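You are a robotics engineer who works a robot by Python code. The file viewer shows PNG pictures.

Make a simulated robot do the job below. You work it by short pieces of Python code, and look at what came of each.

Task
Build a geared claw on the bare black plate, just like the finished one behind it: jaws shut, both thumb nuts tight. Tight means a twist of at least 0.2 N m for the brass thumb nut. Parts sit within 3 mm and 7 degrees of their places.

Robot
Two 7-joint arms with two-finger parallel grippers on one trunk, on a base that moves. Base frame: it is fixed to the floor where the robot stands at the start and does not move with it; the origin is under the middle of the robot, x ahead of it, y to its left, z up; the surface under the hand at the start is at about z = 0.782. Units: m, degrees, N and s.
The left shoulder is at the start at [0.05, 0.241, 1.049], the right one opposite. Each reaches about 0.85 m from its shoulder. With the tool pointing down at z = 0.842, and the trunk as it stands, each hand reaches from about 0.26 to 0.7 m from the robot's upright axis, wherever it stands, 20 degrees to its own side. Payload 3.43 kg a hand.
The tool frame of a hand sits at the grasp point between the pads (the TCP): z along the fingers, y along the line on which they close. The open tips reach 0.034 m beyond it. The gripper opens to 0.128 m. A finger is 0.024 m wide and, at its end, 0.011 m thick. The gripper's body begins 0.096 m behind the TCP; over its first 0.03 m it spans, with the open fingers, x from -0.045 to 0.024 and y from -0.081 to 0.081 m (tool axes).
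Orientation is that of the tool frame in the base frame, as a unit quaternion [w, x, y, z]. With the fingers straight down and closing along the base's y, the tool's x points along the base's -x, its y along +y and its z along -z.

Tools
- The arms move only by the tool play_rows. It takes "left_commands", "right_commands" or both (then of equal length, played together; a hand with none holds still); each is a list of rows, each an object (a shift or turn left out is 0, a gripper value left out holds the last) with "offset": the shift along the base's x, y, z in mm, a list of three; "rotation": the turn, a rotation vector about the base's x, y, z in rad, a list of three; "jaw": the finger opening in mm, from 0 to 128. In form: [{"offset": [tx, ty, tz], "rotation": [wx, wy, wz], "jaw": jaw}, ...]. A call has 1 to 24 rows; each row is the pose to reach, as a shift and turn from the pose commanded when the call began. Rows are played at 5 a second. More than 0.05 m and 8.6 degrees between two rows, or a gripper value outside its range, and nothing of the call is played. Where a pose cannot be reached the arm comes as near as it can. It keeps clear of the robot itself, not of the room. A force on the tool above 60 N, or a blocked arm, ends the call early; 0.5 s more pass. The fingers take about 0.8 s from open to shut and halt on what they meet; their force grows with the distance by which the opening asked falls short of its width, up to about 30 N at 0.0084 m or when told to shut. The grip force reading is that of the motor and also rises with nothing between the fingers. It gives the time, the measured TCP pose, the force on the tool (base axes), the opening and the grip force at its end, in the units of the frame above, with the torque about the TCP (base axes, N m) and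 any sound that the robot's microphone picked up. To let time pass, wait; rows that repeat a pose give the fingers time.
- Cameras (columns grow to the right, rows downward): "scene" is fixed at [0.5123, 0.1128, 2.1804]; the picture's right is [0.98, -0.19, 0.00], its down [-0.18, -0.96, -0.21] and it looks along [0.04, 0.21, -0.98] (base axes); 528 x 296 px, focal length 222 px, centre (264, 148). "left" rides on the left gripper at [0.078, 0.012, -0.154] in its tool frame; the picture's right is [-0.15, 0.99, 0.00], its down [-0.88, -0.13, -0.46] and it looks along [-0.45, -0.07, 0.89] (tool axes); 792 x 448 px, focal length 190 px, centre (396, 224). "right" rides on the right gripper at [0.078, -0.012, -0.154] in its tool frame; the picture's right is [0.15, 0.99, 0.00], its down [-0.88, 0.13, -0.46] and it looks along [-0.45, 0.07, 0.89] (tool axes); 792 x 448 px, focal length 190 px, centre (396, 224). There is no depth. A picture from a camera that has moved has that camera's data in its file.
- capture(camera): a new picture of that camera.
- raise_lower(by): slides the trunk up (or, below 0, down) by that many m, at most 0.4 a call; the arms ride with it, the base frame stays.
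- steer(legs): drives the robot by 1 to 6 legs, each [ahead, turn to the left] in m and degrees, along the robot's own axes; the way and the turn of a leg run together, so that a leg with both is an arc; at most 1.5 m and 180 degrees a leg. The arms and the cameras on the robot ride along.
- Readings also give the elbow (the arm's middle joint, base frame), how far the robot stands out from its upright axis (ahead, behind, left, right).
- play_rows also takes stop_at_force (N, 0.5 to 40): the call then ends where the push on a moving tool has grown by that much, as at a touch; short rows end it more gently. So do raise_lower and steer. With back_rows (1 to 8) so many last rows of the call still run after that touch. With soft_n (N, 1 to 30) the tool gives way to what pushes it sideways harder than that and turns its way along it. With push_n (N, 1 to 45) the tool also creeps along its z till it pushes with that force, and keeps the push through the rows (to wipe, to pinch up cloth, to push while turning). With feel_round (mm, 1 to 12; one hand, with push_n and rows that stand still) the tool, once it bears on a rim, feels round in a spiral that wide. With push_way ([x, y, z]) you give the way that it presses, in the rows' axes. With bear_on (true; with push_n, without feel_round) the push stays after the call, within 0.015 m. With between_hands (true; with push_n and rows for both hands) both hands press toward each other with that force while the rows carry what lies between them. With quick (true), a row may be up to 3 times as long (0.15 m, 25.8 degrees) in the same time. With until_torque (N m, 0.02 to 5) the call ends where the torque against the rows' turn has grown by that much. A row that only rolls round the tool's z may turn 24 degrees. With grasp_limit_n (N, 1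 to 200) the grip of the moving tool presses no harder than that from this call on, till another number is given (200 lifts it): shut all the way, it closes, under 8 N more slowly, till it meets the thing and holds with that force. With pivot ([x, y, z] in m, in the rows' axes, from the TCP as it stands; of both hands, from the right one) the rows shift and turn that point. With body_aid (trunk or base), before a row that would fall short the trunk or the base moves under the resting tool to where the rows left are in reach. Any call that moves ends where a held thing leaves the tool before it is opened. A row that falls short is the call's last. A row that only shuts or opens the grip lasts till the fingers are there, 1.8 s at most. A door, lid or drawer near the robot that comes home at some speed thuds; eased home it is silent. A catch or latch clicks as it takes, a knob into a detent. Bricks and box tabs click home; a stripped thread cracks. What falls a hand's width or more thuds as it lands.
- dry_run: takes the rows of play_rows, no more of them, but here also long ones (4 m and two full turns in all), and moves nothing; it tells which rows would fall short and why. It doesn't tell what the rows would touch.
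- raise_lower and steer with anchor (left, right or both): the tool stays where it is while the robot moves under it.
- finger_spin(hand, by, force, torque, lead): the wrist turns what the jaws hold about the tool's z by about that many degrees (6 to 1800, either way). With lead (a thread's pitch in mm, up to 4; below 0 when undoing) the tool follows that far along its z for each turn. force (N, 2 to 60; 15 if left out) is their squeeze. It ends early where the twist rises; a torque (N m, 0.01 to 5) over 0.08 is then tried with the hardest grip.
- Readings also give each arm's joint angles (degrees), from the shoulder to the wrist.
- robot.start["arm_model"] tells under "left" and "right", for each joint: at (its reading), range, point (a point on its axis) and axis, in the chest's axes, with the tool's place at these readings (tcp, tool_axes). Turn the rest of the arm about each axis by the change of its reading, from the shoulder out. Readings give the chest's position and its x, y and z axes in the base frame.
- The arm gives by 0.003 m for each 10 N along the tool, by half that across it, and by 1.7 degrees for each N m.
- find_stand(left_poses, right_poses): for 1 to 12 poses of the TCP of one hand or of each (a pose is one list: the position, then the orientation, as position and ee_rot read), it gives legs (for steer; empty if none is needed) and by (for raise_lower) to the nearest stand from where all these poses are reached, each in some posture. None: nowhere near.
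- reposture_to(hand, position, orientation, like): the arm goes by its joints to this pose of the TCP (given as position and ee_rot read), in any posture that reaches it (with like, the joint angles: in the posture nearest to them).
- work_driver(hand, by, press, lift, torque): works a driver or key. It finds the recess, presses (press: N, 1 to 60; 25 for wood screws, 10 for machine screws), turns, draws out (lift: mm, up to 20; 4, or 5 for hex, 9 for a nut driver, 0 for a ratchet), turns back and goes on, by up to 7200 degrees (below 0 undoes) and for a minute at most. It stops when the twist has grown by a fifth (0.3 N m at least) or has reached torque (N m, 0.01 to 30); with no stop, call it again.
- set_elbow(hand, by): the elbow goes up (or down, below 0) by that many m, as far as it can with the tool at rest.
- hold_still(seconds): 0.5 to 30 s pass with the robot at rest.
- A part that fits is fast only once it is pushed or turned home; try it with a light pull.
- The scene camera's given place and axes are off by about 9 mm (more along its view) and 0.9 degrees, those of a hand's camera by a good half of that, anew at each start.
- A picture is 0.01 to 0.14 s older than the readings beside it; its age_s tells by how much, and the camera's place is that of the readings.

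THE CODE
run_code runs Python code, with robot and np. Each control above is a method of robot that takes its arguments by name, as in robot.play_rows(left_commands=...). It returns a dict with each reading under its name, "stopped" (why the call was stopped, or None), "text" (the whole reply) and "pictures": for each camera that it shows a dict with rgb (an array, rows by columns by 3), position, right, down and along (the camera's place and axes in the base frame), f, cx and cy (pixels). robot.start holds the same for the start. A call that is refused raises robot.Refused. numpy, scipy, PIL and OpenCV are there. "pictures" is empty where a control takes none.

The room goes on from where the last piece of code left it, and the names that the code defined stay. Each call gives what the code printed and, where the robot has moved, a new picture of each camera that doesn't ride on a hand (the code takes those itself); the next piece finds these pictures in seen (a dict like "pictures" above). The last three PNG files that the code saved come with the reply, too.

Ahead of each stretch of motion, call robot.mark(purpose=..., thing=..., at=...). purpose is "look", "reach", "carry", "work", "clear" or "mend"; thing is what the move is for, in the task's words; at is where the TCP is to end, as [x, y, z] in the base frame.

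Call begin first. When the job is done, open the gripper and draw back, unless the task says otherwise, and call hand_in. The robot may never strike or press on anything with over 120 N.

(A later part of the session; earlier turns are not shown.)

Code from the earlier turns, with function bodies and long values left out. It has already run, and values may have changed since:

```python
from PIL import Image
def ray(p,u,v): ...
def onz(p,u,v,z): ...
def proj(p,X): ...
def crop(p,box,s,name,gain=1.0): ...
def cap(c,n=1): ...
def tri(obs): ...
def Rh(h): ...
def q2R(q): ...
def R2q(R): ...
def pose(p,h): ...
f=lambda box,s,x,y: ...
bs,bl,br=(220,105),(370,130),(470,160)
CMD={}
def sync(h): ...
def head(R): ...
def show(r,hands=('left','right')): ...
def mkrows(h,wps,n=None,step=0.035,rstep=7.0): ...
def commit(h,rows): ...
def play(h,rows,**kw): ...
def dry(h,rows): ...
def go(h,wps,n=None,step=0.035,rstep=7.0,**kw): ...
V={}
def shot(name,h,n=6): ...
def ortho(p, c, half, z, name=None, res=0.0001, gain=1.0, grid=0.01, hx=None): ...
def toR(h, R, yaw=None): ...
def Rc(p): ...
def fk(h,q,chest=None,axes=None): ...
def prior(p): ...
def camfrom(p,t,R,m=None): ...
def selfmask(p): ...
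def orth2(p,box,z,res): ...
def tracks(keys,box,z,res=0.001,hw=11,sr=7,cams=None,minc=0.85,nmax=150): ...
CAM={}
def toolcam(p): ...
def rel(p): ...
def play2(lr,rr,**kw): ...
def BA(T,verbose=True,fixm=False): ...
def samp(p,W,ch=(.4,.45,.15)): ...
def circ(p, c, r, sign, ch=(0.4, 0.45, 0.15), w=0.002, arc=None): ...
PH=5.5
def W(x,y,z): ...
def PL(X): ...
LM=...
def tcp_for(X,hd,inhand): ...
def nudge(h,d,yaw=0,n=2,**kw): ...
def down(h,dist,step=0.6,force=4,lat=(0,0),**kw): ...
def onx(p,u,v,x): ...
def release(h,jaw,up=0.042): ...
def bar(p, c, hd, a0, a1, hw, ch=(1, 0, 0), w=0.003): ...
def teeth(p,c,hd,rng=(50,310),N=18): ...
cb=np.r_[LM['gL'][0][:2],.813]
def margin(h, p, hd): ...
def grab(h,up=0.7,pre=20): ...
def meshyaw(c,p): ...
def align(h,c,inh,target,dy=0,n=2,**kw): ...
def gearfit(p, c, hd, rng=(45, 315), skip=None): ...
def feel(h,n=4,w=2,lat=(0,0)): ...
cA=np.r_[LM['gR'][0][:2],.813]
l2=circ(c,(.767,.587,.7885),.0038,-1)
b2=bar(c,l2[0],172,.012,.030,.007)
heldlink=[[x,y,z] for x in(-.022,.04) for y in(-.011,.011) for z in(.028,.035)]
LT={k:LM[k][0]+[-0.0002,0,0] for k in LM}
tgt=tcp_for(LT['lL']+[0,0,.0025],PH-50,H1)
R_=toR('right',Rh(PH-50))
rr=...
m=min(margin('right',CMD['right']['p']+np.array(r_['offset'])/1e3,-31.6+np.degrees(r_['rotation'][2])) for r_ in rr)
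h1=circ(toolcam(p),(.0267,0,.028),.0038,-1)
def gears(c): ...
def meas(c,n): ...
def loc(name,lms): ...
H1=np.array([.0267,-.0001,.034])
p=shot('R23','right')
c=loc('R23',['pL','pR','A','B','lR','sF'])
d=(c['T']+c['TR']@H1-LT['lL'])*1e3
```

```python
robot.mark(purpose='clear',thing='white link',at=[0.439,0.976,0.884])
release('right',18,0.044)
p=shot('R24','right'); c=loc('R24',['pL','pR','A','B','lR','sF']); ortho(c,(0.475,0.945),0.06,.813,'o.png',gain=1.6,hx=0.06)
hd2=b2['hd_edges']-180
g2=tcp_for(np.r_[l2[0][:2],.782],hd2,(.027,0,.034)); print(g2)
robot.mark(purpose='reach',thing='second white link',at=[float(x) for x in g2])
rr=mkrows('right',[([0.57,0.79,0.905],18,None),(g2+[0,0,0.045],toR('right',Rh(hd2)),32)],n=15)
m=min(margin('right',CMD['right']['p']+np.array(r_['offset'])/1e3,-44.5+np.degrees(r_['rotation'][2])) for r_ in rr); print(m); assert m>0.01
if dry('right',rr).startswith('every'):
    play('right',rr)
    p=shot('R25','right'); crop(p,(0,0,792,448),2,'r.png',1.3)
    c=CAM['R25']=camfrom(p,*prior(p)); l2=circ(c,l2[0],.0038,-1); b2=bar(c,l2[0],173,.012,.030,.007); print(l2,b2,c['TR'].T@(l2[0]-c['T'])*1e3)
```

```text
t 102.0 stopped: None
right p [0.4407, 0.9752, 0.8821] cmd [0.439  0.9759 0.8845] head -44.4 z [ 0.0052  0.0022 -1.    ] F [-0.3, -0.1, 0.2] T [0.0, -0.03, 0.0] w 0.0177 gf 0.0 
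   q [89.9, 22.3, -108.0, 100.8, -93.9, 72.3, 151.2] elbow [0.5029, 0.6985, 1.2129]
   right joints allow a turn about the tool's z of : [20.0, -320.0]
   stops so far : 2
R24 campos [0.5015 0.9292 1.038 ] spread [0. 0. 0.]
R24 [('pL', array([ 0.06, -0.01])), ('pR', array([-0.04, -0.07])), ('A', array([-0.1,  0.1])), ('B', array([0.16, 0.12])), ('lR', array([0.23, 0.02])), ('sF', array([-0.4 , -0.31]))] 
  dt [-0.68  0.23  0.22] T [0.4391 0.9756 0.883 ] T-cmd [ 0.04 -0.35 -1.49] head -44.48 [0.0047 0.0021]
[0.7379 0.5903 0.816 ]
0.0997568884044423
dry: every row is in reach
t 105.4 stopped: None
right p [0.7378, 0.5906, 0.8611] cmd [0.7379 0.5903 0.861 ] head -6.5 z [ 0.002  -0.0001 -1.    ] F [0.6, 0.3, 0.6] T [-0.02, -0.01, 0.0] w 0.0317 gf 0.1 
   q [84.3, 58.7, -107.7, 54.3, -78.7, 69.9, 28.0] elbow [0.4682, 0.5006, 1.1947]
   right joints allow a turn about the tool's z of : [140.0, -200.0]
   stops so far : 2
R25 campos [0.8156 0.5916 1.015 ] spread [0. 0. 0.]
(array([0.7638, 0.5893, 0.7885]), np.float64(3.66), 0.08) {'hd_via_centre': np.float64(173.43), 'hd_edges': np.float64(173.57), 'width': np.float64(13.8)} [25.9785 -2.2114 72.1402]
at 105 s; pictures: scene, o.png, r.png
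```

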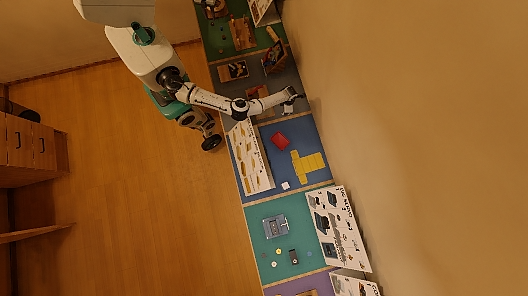

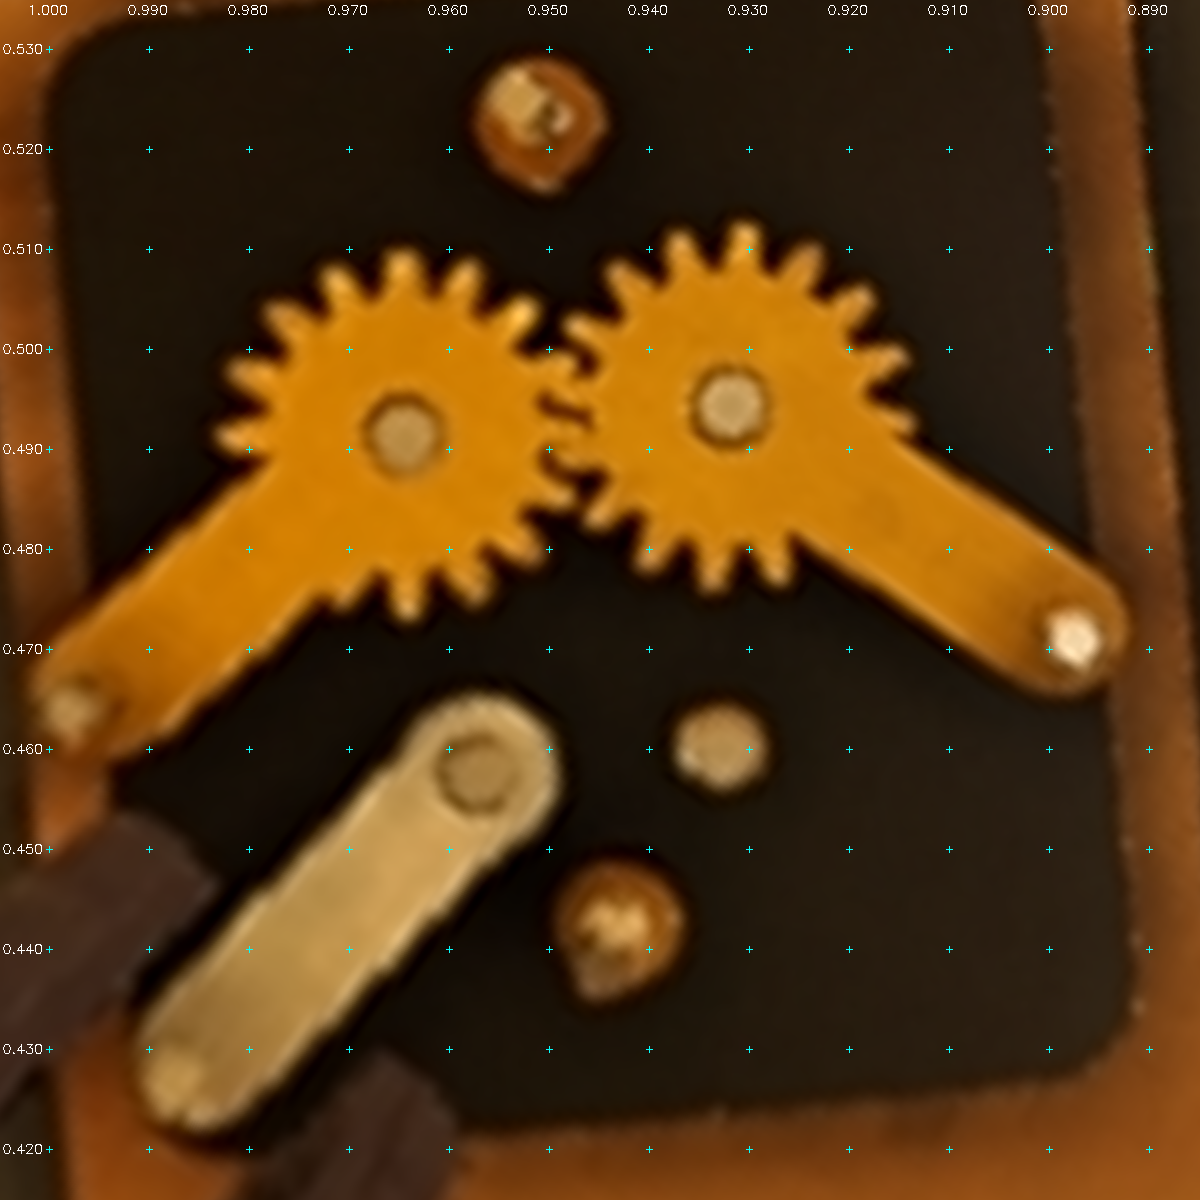

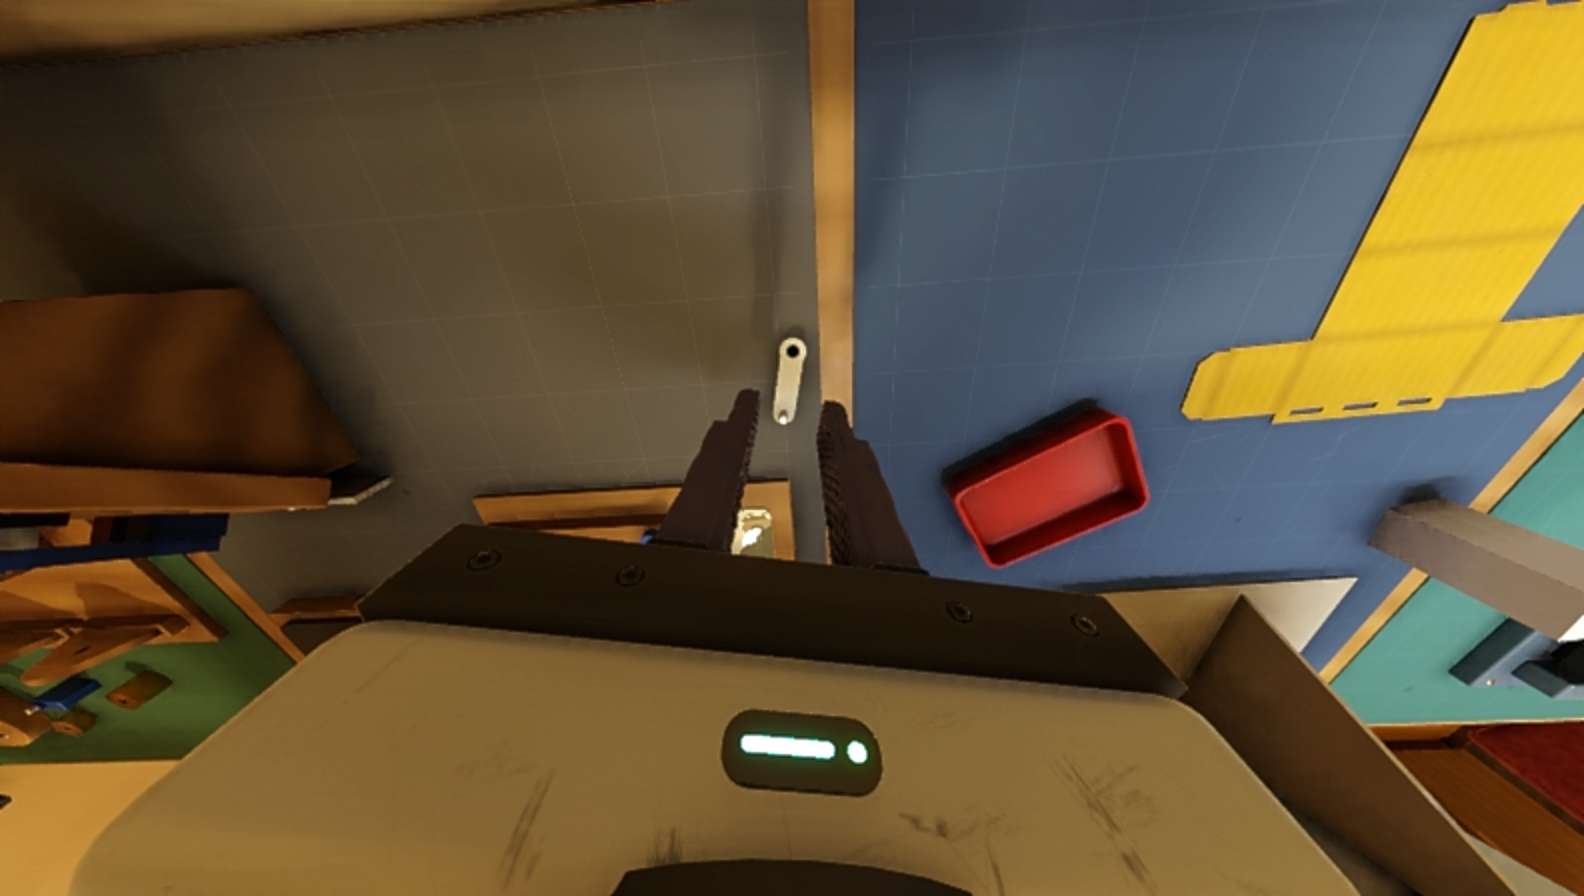

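```python
c=CAM['R24']; print('B',bar(c,W(-0.1,16.35,.813),131,.021,.036,.007),'A',bar(c,W(-0.3,-16.15,.813),-123,.021,.036,.007),'L',bar(c,W(-34.3,12.2,.813),135.5,.012,.036,.007))
c=CAM['R25']
tg=tcp_for(np.r_[l2[0][:2],.782],head(c['TR']),(.034,0,.034)); dd=(tg-c['T'])*1e3; print(dd)
def touch(h,dd,slow=5,over=3,force=3.5,yaw=0):
    # go by dd (mm); the last `slow` mm and `over` mm beyond slowly, stopping at the touch
    L=-dd[2]-slow; n=int(np.ceil(L/5)); rot=lambda s:[0,0,float(np.radians(yaw)*s)]
    rows=[dict(offset=[float(dd[0]*min(1,1.5*(i+1)/n)),float(dd[1]*min(1,1.5*(i+1)/n)),float(-L*(i+1)/n)],rotation=rot(min(1,1.5*(i+1)/n))) for i in range(n)]
    rows+=[dict(offset=[float(dd[0]),float(dd[1]),float(-L-z)],rotation=rot(1)) for z in np.arange(2,slow+over+.01,0.7)]
    r=robot.play_rows(**{h+'_commands':rows},stop_at_force=force); commit(h,rows)
    if r['stopped']: CMD[h]['p'][2]=r[h+'_position'][2]
    show(r,(h,)); return r
touch('right',dd); grab('right')
p=shot('R26','right'); crop(p,(340,135,450,235),10,'z.png',1.4); print(prior(p)[0])
h2=circ(toolcam(p),(.034,0,.028),.0038,-1); print(h2)
crop(V['R25'],(0,220,130,380),8,'z2.png',2.2)
```

```text
B {'hd_via_centre': np.float64(130.5), 'hd_edges': np.float64(130.72), 'width': np.float64(14.3)} A {'hd_via_centre': np.float64(-123.86), 'hd_edges': np.float64(-123.6), 'width': np.float64(13.72)} L {'hd_via_centre': np.float64(135.54), 'hd_edges': np.float64(135.37), 'width': np.float64(14.07)}
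[ -7.7127   3.1565 -44.638 ]
t 109.5 stopped: stopped in row 17 (right hand): the force on the tool changed by as much as was asked; the commanded pose now lies on the row's line, as far along as the tool got
right p [0.7301, 0.5931, 0.8159] cmd [0.7302 0.5935 0.8159] head -6.5 z [ 0.0019 -0.0021 -1.    ] F [0.3, 0.2, -0.4] T [-0.03, 0.01, -0.03] w 0.0317 gf 0.1 
   q [78.5, 56.9, -107.5, 52.7, -78.0, 64.6, 28.1] elbow [0.4668, 0.5105, 1.1773]
   right joints allow a turn about the tool's z of : [140.0, -200.0]
   stops so far : 2
   stopped in row 17 (right hand) : the force on the tool changed by as much as was asked; the commanded pose now lies on the row's line, as far along as the tool got
t 110.4 stopped: None
right p [0.7301, 0.593, 0.8159] cmd [0.7302 0.5935 0.8166] head -6.7 z [ 0.0019 -0.0021 -1.    ] F [-0.7, -0.3, 0.5] T [0.02, 0.02, 0.03] w 0.0117 gf 30.1 
   q [78.5, 56.9, -107.5, 52.7, -78.0, 64.6, 28.1] elbow [0.4668, 0.5105, 1.1773]
   right joints allow a turn about the tool's z of : [140.0, -200.0]
   stops so far : 2
R26 campos [0.8075 0.5957 0.9704] spread [0. 0. 0.]
[0.73   0.593  0.8157]
(array([ 0.0341, -0.0001,  0.028 ]), np.float64(3.77), 0.08)
at 110 s; pictures: scene, z.png, z2.png
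```

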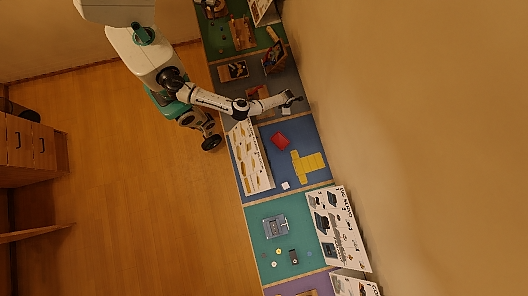

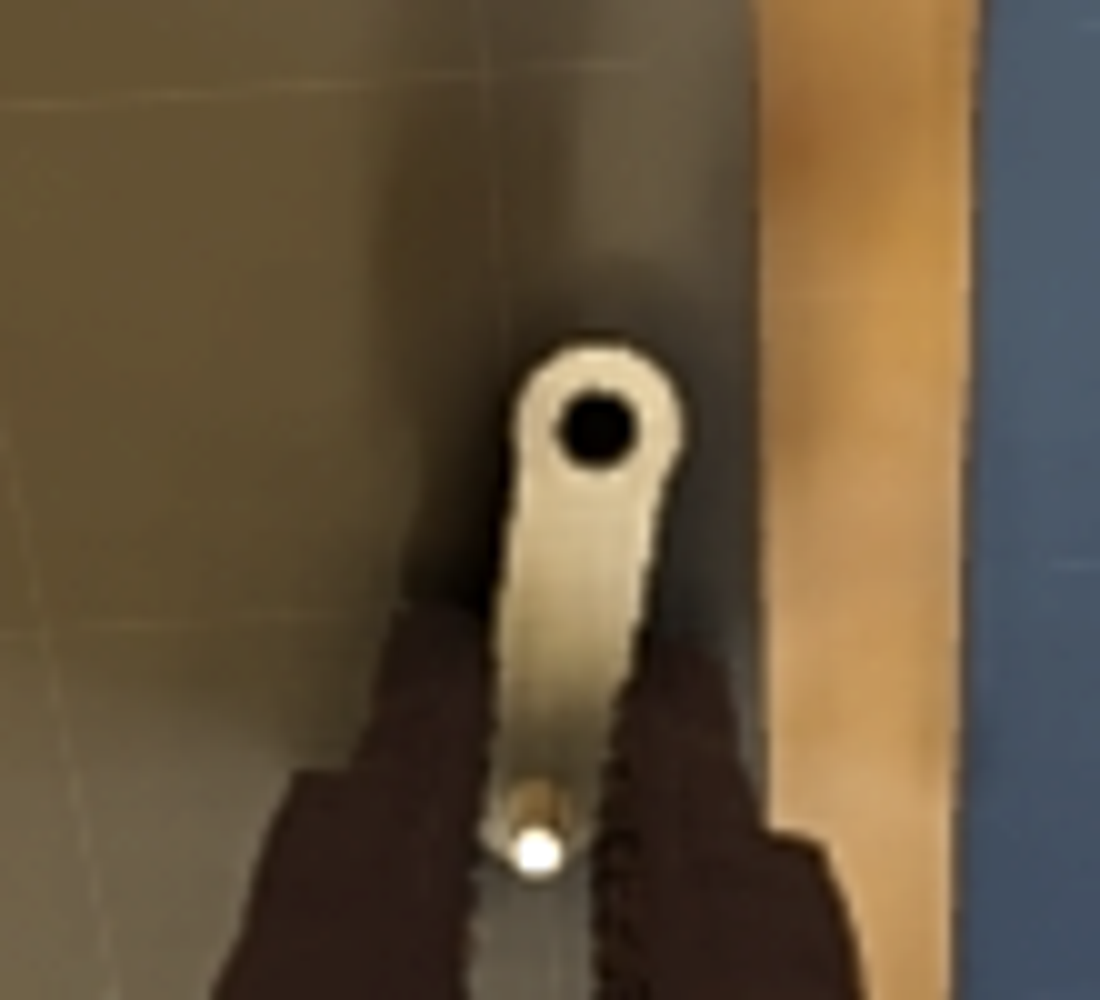

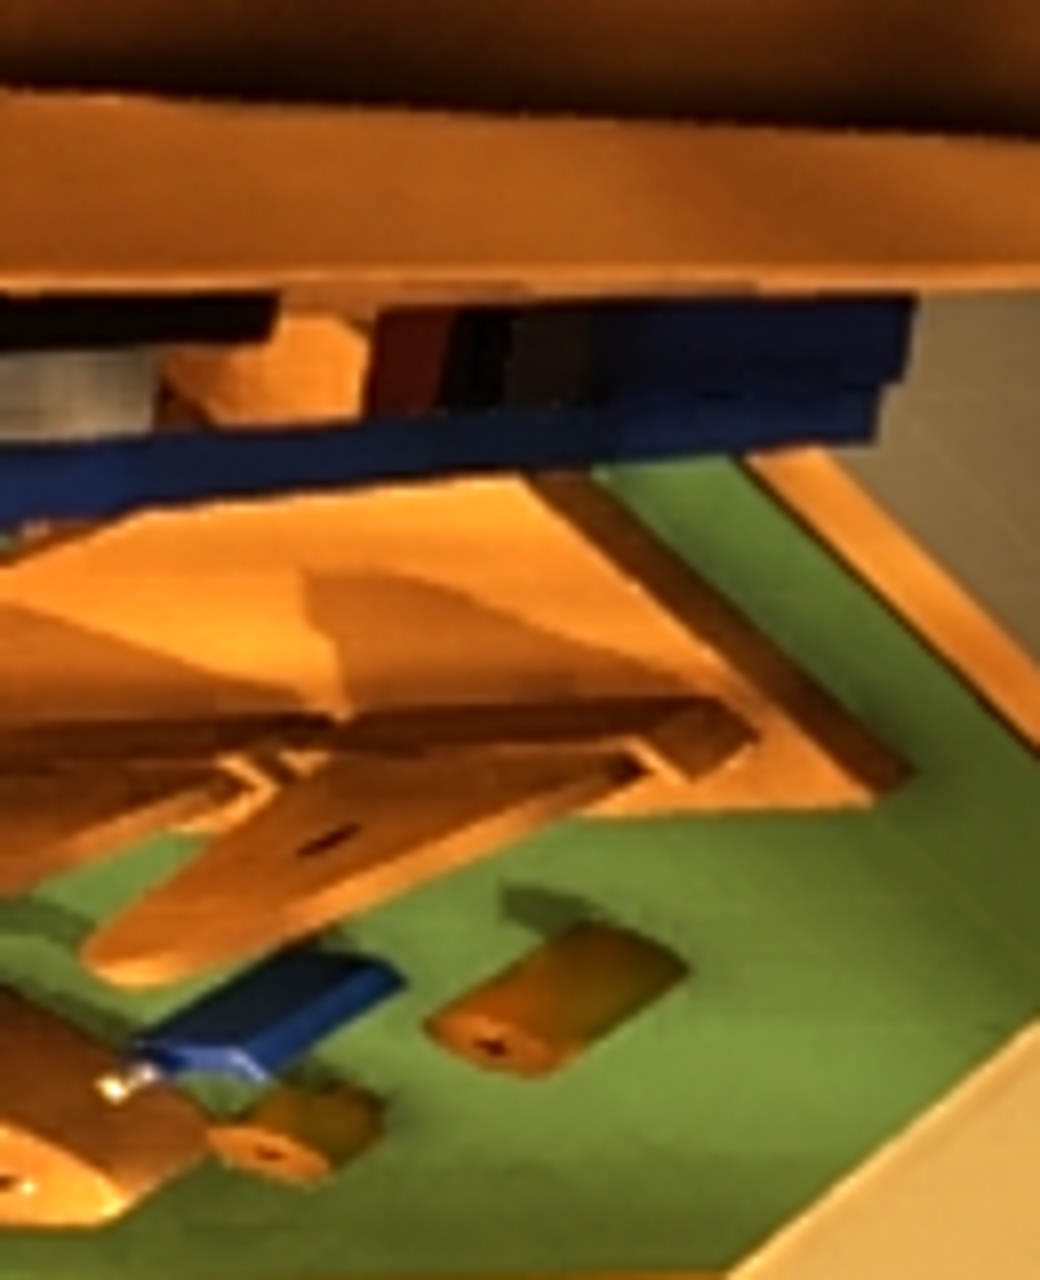

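```python
H2=np.array([.0342,-.0001,.034]); hdR=56.4
tgt=tcp_for(LT['lR']+[0,0,.0025],hdR,H2); print(tgt)
robot.mark(purpose='carry',thing='second white link',at=[float(tgt[0]),float(tgt[1]),0.841])
R_=toR('right',Rh(hdR))
rr=mkrows('right',[([0.712,0.61,0.868],3,None),([0.56,0.77,0.895],35,None),(tgt+[0.003,-0.004,0.028],R_,None),(tgt,R_,None)],n=19)
m=min(margin('right',CMD['right']['p']+np.array(r_['offset'])/1e3,-6.5+np.degrees(r_['rotation'][2])) for r_ in rr); print(m); assert m>0.01
if dry('right',rr).startswith('every'):
    play('right',rr)
    p=shot('R27','right'); crop(p,(330,110,460,230),10,'z.png',1.6); crop(p,(0,0,792,448),2,'r.png',1.4)
    print(circ(toolcam(p),(.034,0,.028),.0038,-1))
    c=loc('R27',['pL','pR','A','B','sF']); d=(c['T']+c['TR']@H2-LT['lR'])*1e3; print(d)
    print('A',bar(c,W(-0.3,-16.15,.813),-123,.021,.034,.007))
```

```text
[0.4414 0.9044 0.8513]
0.0656757899156768
dry: every row is in reach
t 114.6 stopped: None
right p [0.4421, 0.9061, 0.8503] cmd [0.4414 0.9044 0.8513] head 56.1 z [-0.0011  0.0062 -1.    ] F [-0.5, 0.1, -0.1] T [0.01, -0.02, 0.01] w 0.0117 gf 29.8 
   q [85.7, 34.6, -110.2, 111.1, -102.1, 70.1, 50.6] elbow [0.5001, 0.631, 1.1895]
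   right joints allow a turn about the tool's z of : [120.0, -220.0]
   stops so far : 2
R27 campos [0.4752 0.9753 1.0063] spread [0. 0. 0.]
(array([ 0.0342, -0.0001,  0.028 ]), np.float64(3.98), 0.08)
R27 [('pL', array([-0.05,  0.03])), ('pR', array([-0.13,  0.05])), ('A', array([ 0.13, -0.11])), ('B', array([ 0.26, -0.  ])), ('sF', array([-0.23,  0.1 ]))] 
  dt [-0.86 -0.89  0.05] T [0.4409 0.9045 0.8508] T-cmd [-0.51  0.12 -0.51] head 56.16 [0.0007 0.0058]
[-0.3725  0.2369  2.1688]
A {'hd_via_centre': np.float64(-123.39), 'hd_edges': np.float64(-122.14), 'width': np.float64(13.96)}
at 115 s; pictures: scene, z.png, r.png
```

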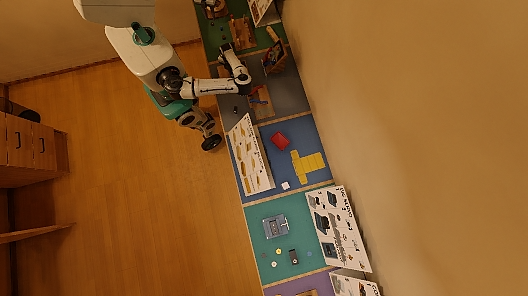

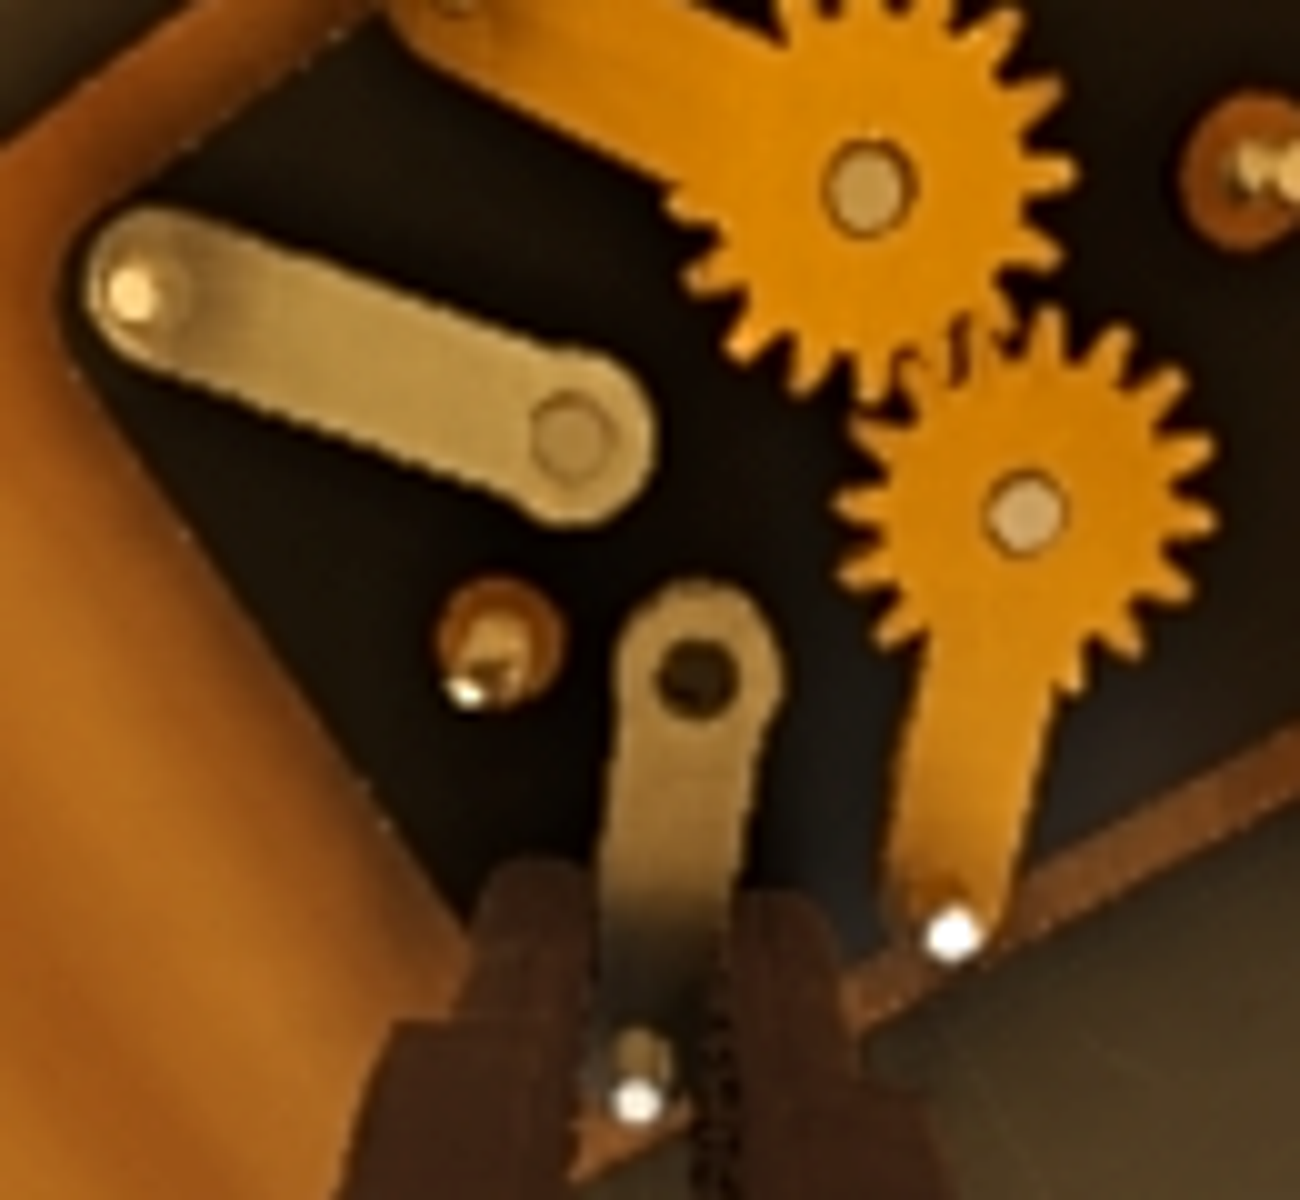

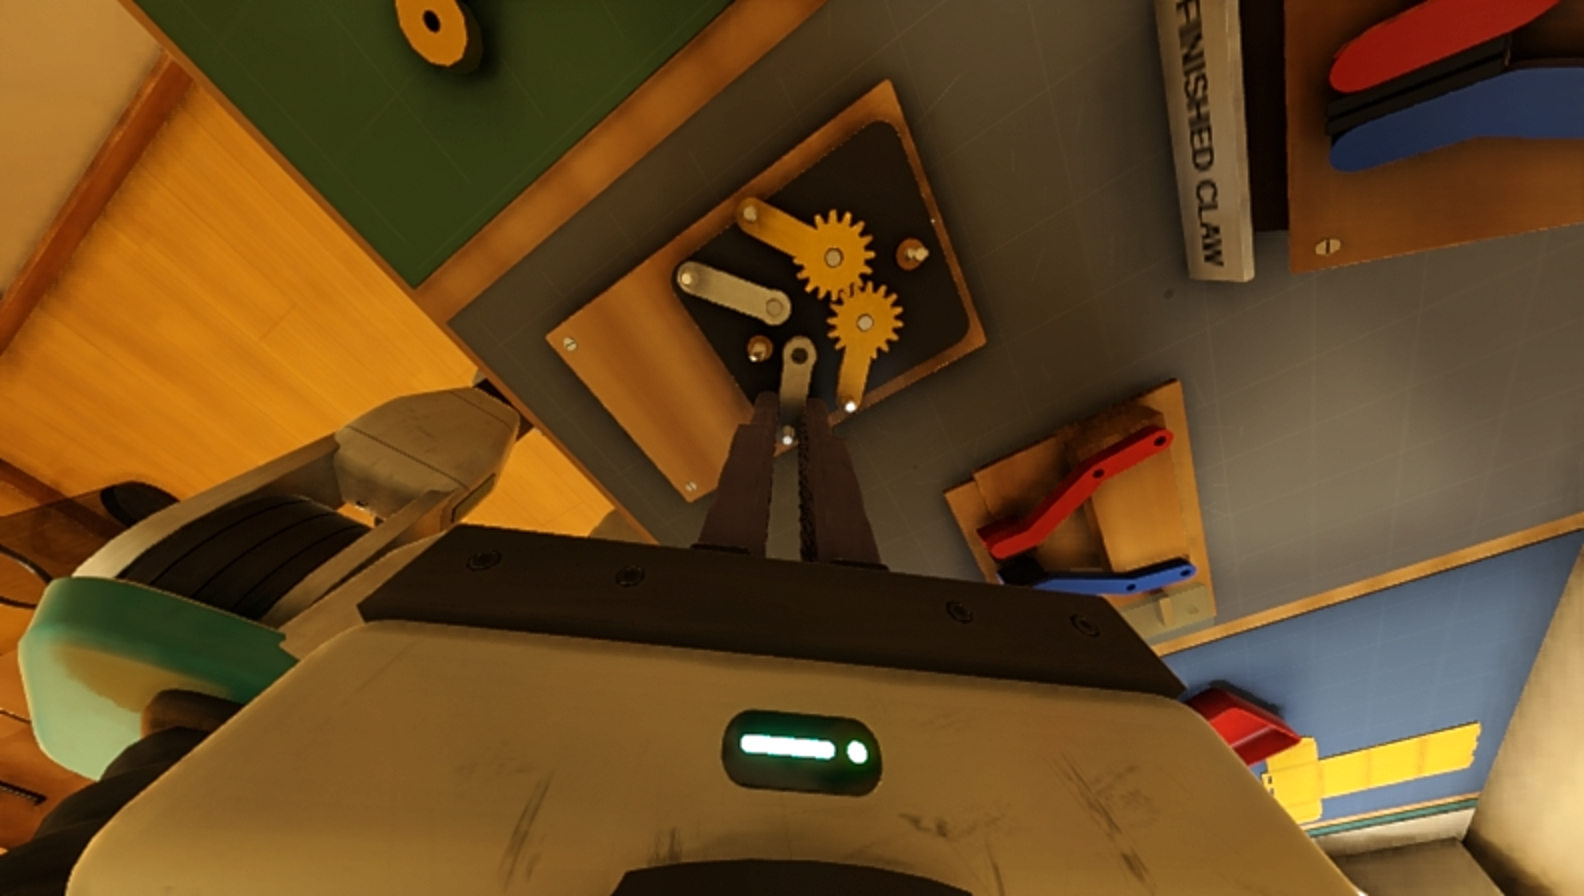

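```python
down('right',12.5,step=0.65,lat=(0.3,-0.2))
p=shot('R28','right'); crop(p,(330,110,460,230),10,'z.png',1.6)
c=loc('R28',['pL','pR','A','B','sF']); d=(c['T']+c['TR']@H2-LT['lR'])*1e3; print(d)
def angs(c):
    a=-123.5+teeth(c,W(-0.3,-16.15,.813),-123.5,rng=(45,180),N=16)[0]-5.4; b=131+teeth(c,W(-0.1,16.35,.813),131,rng=(180,315),N=16)[0]-5.4
    print('alpha by teeth: A %.2f B %.2f'%(a-PH+180,180+PH-b))
for k in ('R21','R24','R27','R28'): angs(CAM[k])
print('A',bar(c,W(-0.3,-16.15,.813),-123,.021,.034,.007))
```

```text
t 119.4 stopped: stopped in row 20 (right hand): the force on the tool changed by as much as was asked; the commanded pose now lies on the row's line, as far along as the tool got
right p [0.4413, 0.9047, 0.84] cmd [0.4417 0.9042 0.84  ] head 56.1 z [ 0.0007  0.0072 -1.    ] F [-1.2, 0.4, 0.6] T [0.01, 0.01, 0.02] w 0.0117 gf 29.9 
   q [84.4, 34.4, -110.7, 110.2, -103.4, 69.2, 50.4] elbow [0.5034, 0.6326, 1.1864]
   right joints allow a turn about the tool's z of : [120.0, -220.0]
   stops so far : 2
   stopped in row 20 (right hand) : the force on the tool changed by as much as was asked; the commanded pose now lies on the row's line, as far along as the tool got
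R28 campos [0.4744 0.9746 0.9946] spread [0. 0. 0.]
R28 [('pL', array([-0.02,  0.04])), ('pR', array([-0.09,  0.09])), ('A', array([-0.03, -0.16])), ('B', array([0.22, 0.02])), ('sF', array([-0.28,  0.06]))] 
  dt [ 0.25 -0.77  0.05] T [0.4413 0.9035 0.8398] T-cmd [-0.42 -0.7  -0.16] head 56.12 [-0.0001  0.0053]
[ 0.0152 -0.8132 -8.8077]
alpha by teeth: A 51.45 B 49.50
alpha by teeth: A 51.38 B 54.60
alpha by teeth: A 50.96 B 55.08
alpha by teeth: A 50.66 B 55.14
A {'hd_via_centre': np.float64(-123.35), 'hd_edges': np.float64(-122.76), 'width': np.float64(13.73)}
at 119 s; pictures: scene, z.png
```

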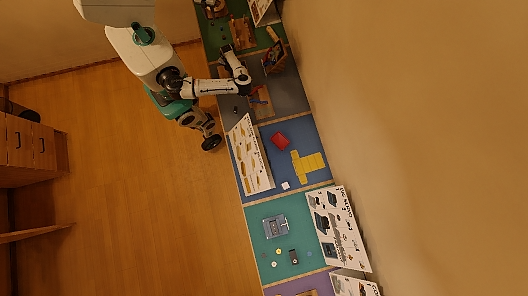

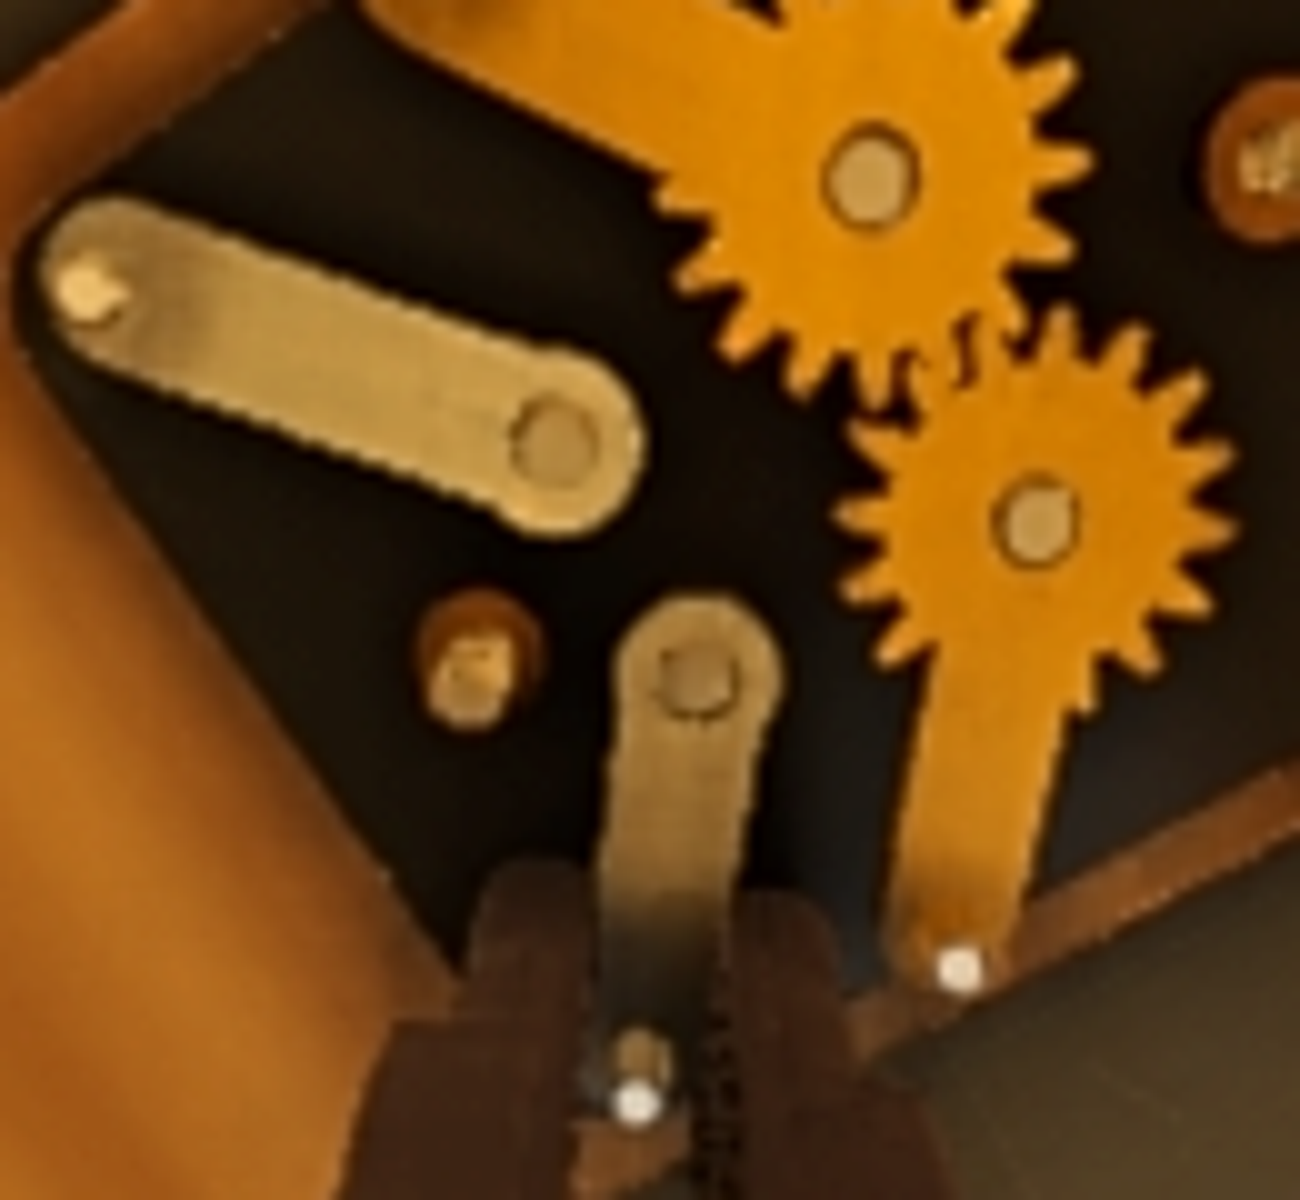

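```python
robot.mark(purpose='clear',thing='second white link',at=[0.441,0.904,0.884])
release('right',16.5,0.044)
p=shot('R29','right'); c=loc('R29',['pL','pR','A','B','sF']); ortho(c,(0.475,0.945),0.06,.813,'o.png',gain=1.6,hx=0.06); angs(c)
print('LR',bar(c,W(-34.3,-12.3,.813),-123.8,.012,.034,.007),'LL',bar(c,W(-34.3,12.2,.813),135.5,.012,.036,.007))
print('sign',tri([(CAM['L0'],*f(bl,4,1352,604)),(CAM['L5'],72.5,184.5)]))
ims=[ortho(CAM[k],(0.60,0.71),0.125,.803,None,res=0.0003,gain=g,grid=0.02,hx=0.09) for k,g in(('R12',1.5),('R18',1.3),('R27',1.5),('R19',1.3))]
Image.fromarray(np.vstack([np.hstack(ims[:2]),np.hstack(ims[2:])])).save('o2.png')
```

```text
t 121.7 stopped: None
right p [0.4408, 0.9032, 0.8846] cmd [0.4417 0.9042 0.884 ] head 56.2 z [ 0.0007  0.0072 -1.    ] F [-0.3, -0.5, -0.2] T [-0.01, 0.01, 0.0] w 0.0167 gf 0.1 
   q [88.7, 36.0, -107.5, 113.8, -98.8, 73.5, 50.5] elbow [0.5002, 0.6219, 1.2051]
   right joints allow a turn about the tool's z of : [120.0, -220.0]
   stops so far : 2
R29 campos [0.4722 0.9737 1.0396] spread [0. 0. 0.]
R29 [('pL', array([-0.  ,  0.02])), ('pR', array([-0.03, -0.02])), ('A', array([-0.04, -0.08])), ('B', array([0.19, 0.03])), ('sF', array([-0.37,  0.16]))] 
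  dt [0.17 0.01 0.02] T [0.44   0.9034 0.8843] T-cmd [-1.67 -0.73  0.34] head 56.18 [0.0016 0.0064]
alpha by teeth: A 51.04 B 54.81
LR {'hd_via_centre': np.float64(-123.15), 'hd_edges': np.float64(-123.55), 'width': np.float64(13.92)} LL {'hd_via_centre': np.float64(135.42), 'hd_edges': np.float64(135.07), 'width': np.float64(14.09)}
sign (array([0.5033, 0.5412, 1.0469]), [array([-0.1, -0.1]), array([-0.1,  0.1])])
Traceback (most recent call last):
  File "code55", line 7, in <module>
    ims=[ortho(CAM[k],(0.60,0.71),0.125,.803,None,res=0.0003,gain=g,grid=0.02,hx=0.09) for k,g in(('R12',1.5),('R18',1.3),('R27',1.5),('R19',1.3))]
               ~~~^^^
KeyError: 'R19'
at 122 s; pictures: scene, o.png
```

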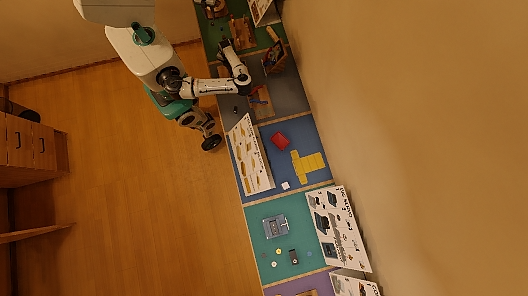

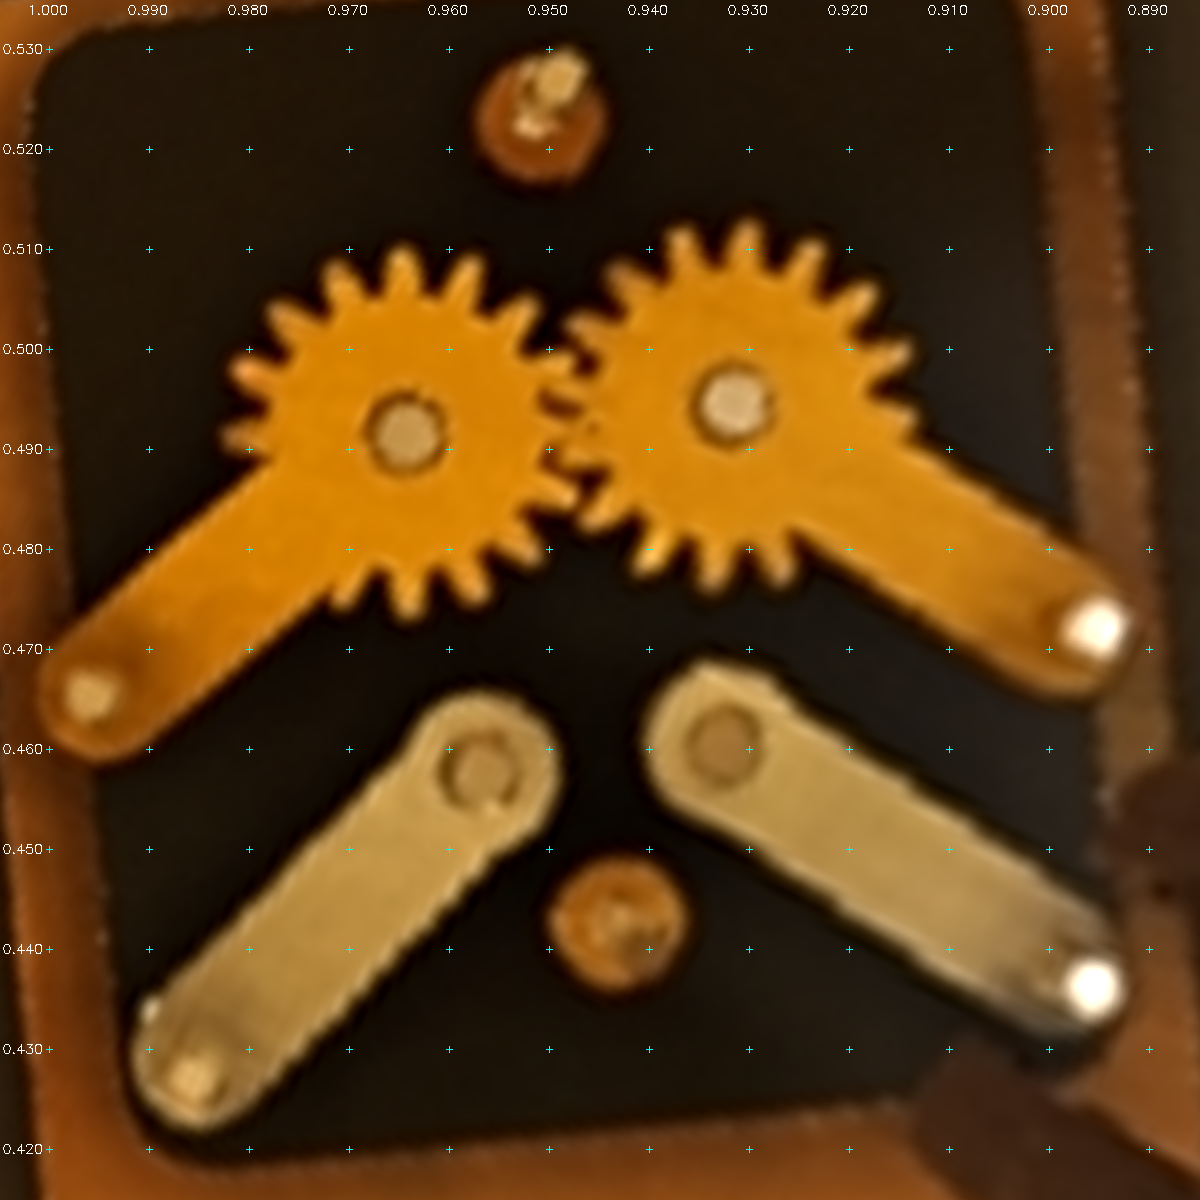

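```python
def endc(c,piv,al,s,z=.813):
    hd=PH+s*(180-al); X=W(*piv,z)+.04*np.array([np.cos(np.radians(hd)),np.sin(np.radians(hd)),0]); return X,hd
PIN={'B':((-0.1,16.35),54.9,1),'A':((-0.3,-16.15),51,-1),'LL':((-34.3,12.2),50.1,1),'LR':((-34.3,-12.3),51.2,-1)}
for n,(piv,al,s) in PIN.items():
    X,hd=endc(c,piv,al,s); obs=[]
    for k in (['R24','R27','R28','R29'] if n!='LR' else ['R28','R29'])+(['R21','R22','R23'] if n=='A' else []):
        m=circ(CAM[k],np.r_[X[:2],.8245],.0025,1,ch=(0,0.3,1),w=0.0015); obs.append((CAM[k],*proj(CAM[k],m[0]))); print(n,k,PL(m[0]),m[1:])
    t=tri(obs)[0]; print('  ->',n,PL(t),t[2],'model',PL(X))
for n in ('lL','lR'): 
    hd=PH+(130 if n=='lL' else -129)
    m=circ(CAM['R29'],np.r_[LM[n][0][:2],.813],.008,1,arc=hd+np.arange(70,290,5)); print(n,PL(m[0]),m[1:])
CAM['R19']=camfrom(V['R19'],*prior(V['R19']))
ims=[ortho(CAM[k],(0.60,0.71),0.125,.806,None,res=0.0003,gain=g,grid=0.02,hx=0.09) for k,g in(('R12',1.5),('R18',1.3),('R29',1.5),('R19',1.3))]
Image.fromarray(np.vstack([np.hstack(ims[:2]),np.hstack(ims[2:])])).save('o2.png')
```

```text
B R24 [-23.15    48.7246] (np.float64(2.17), 0.17)
B R27 [-22.2133  48.5887] (np.float64(2.47), 0.2)
B R28 [-22.6116  48.6738] (np.float64(2.28), 0.27)
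B R29 [-22.6244  49.0224] (np.float64(2.22), 0.13)
  -> B [-22.5916  48.5857] 0.8254389970143691 model [-23.1002  49.076 ]
A R24 [-25.1581 -46.7754] (np.float64(2.26), 0.14)
A R27 [-25.3923 -46.9084] (np.float64(2.38), 0.11)
A R28 [-25.5119 -46.9991] (np.float64(2.18), 0.17)
A R29 [-25.4073 -46.7636] (np.float64(2.45), 0.14)
A R21 [-25.4159 -46.4988] (np.float64(2.3), 0.1)
A R22 [-25.0929 -46.6926] (np.float64(2.51), 0.26)
A R23 [-25.3834 -46.7877] (np.float64(2.25), 0.13)
  -> A [-25.2815 -46.6484] 0.8250017363001565 model [-25.4728 -47.2358]
LL R24 [-59.0777  42.2727] (np.float64(2.94), 0.39)
LL R27 [-59.7026  42.7595] (np.float64(2.09), 0.09)
LL R28 [-59.7954  42.8532] (np.float64(2.23), 0.24)
LL R29 [-60.0863  42.9044] (np.float64(2.2), 0.32)
  -> LL [-60.5852  43.2292] 0.8208922162751512 model [-59.958   42.8866]
LR R28 [-59.3491 -43.2359] (np.float64(2.15), 0.07)
LR R29 [-59.3643 -43.1469] (np.float64(2.41), 0.08)
  -> LR [-59.2193 -42.9814] 0.8250880532834229 model [-59.3642 -43.4735]
lL [-34.4048  12.2406] (np.float64(7.86), 0.09)
lR [-33.928  -12.3066] (np.float64(7.81), 0.15)
at 122 s; pictures: o2.png
```

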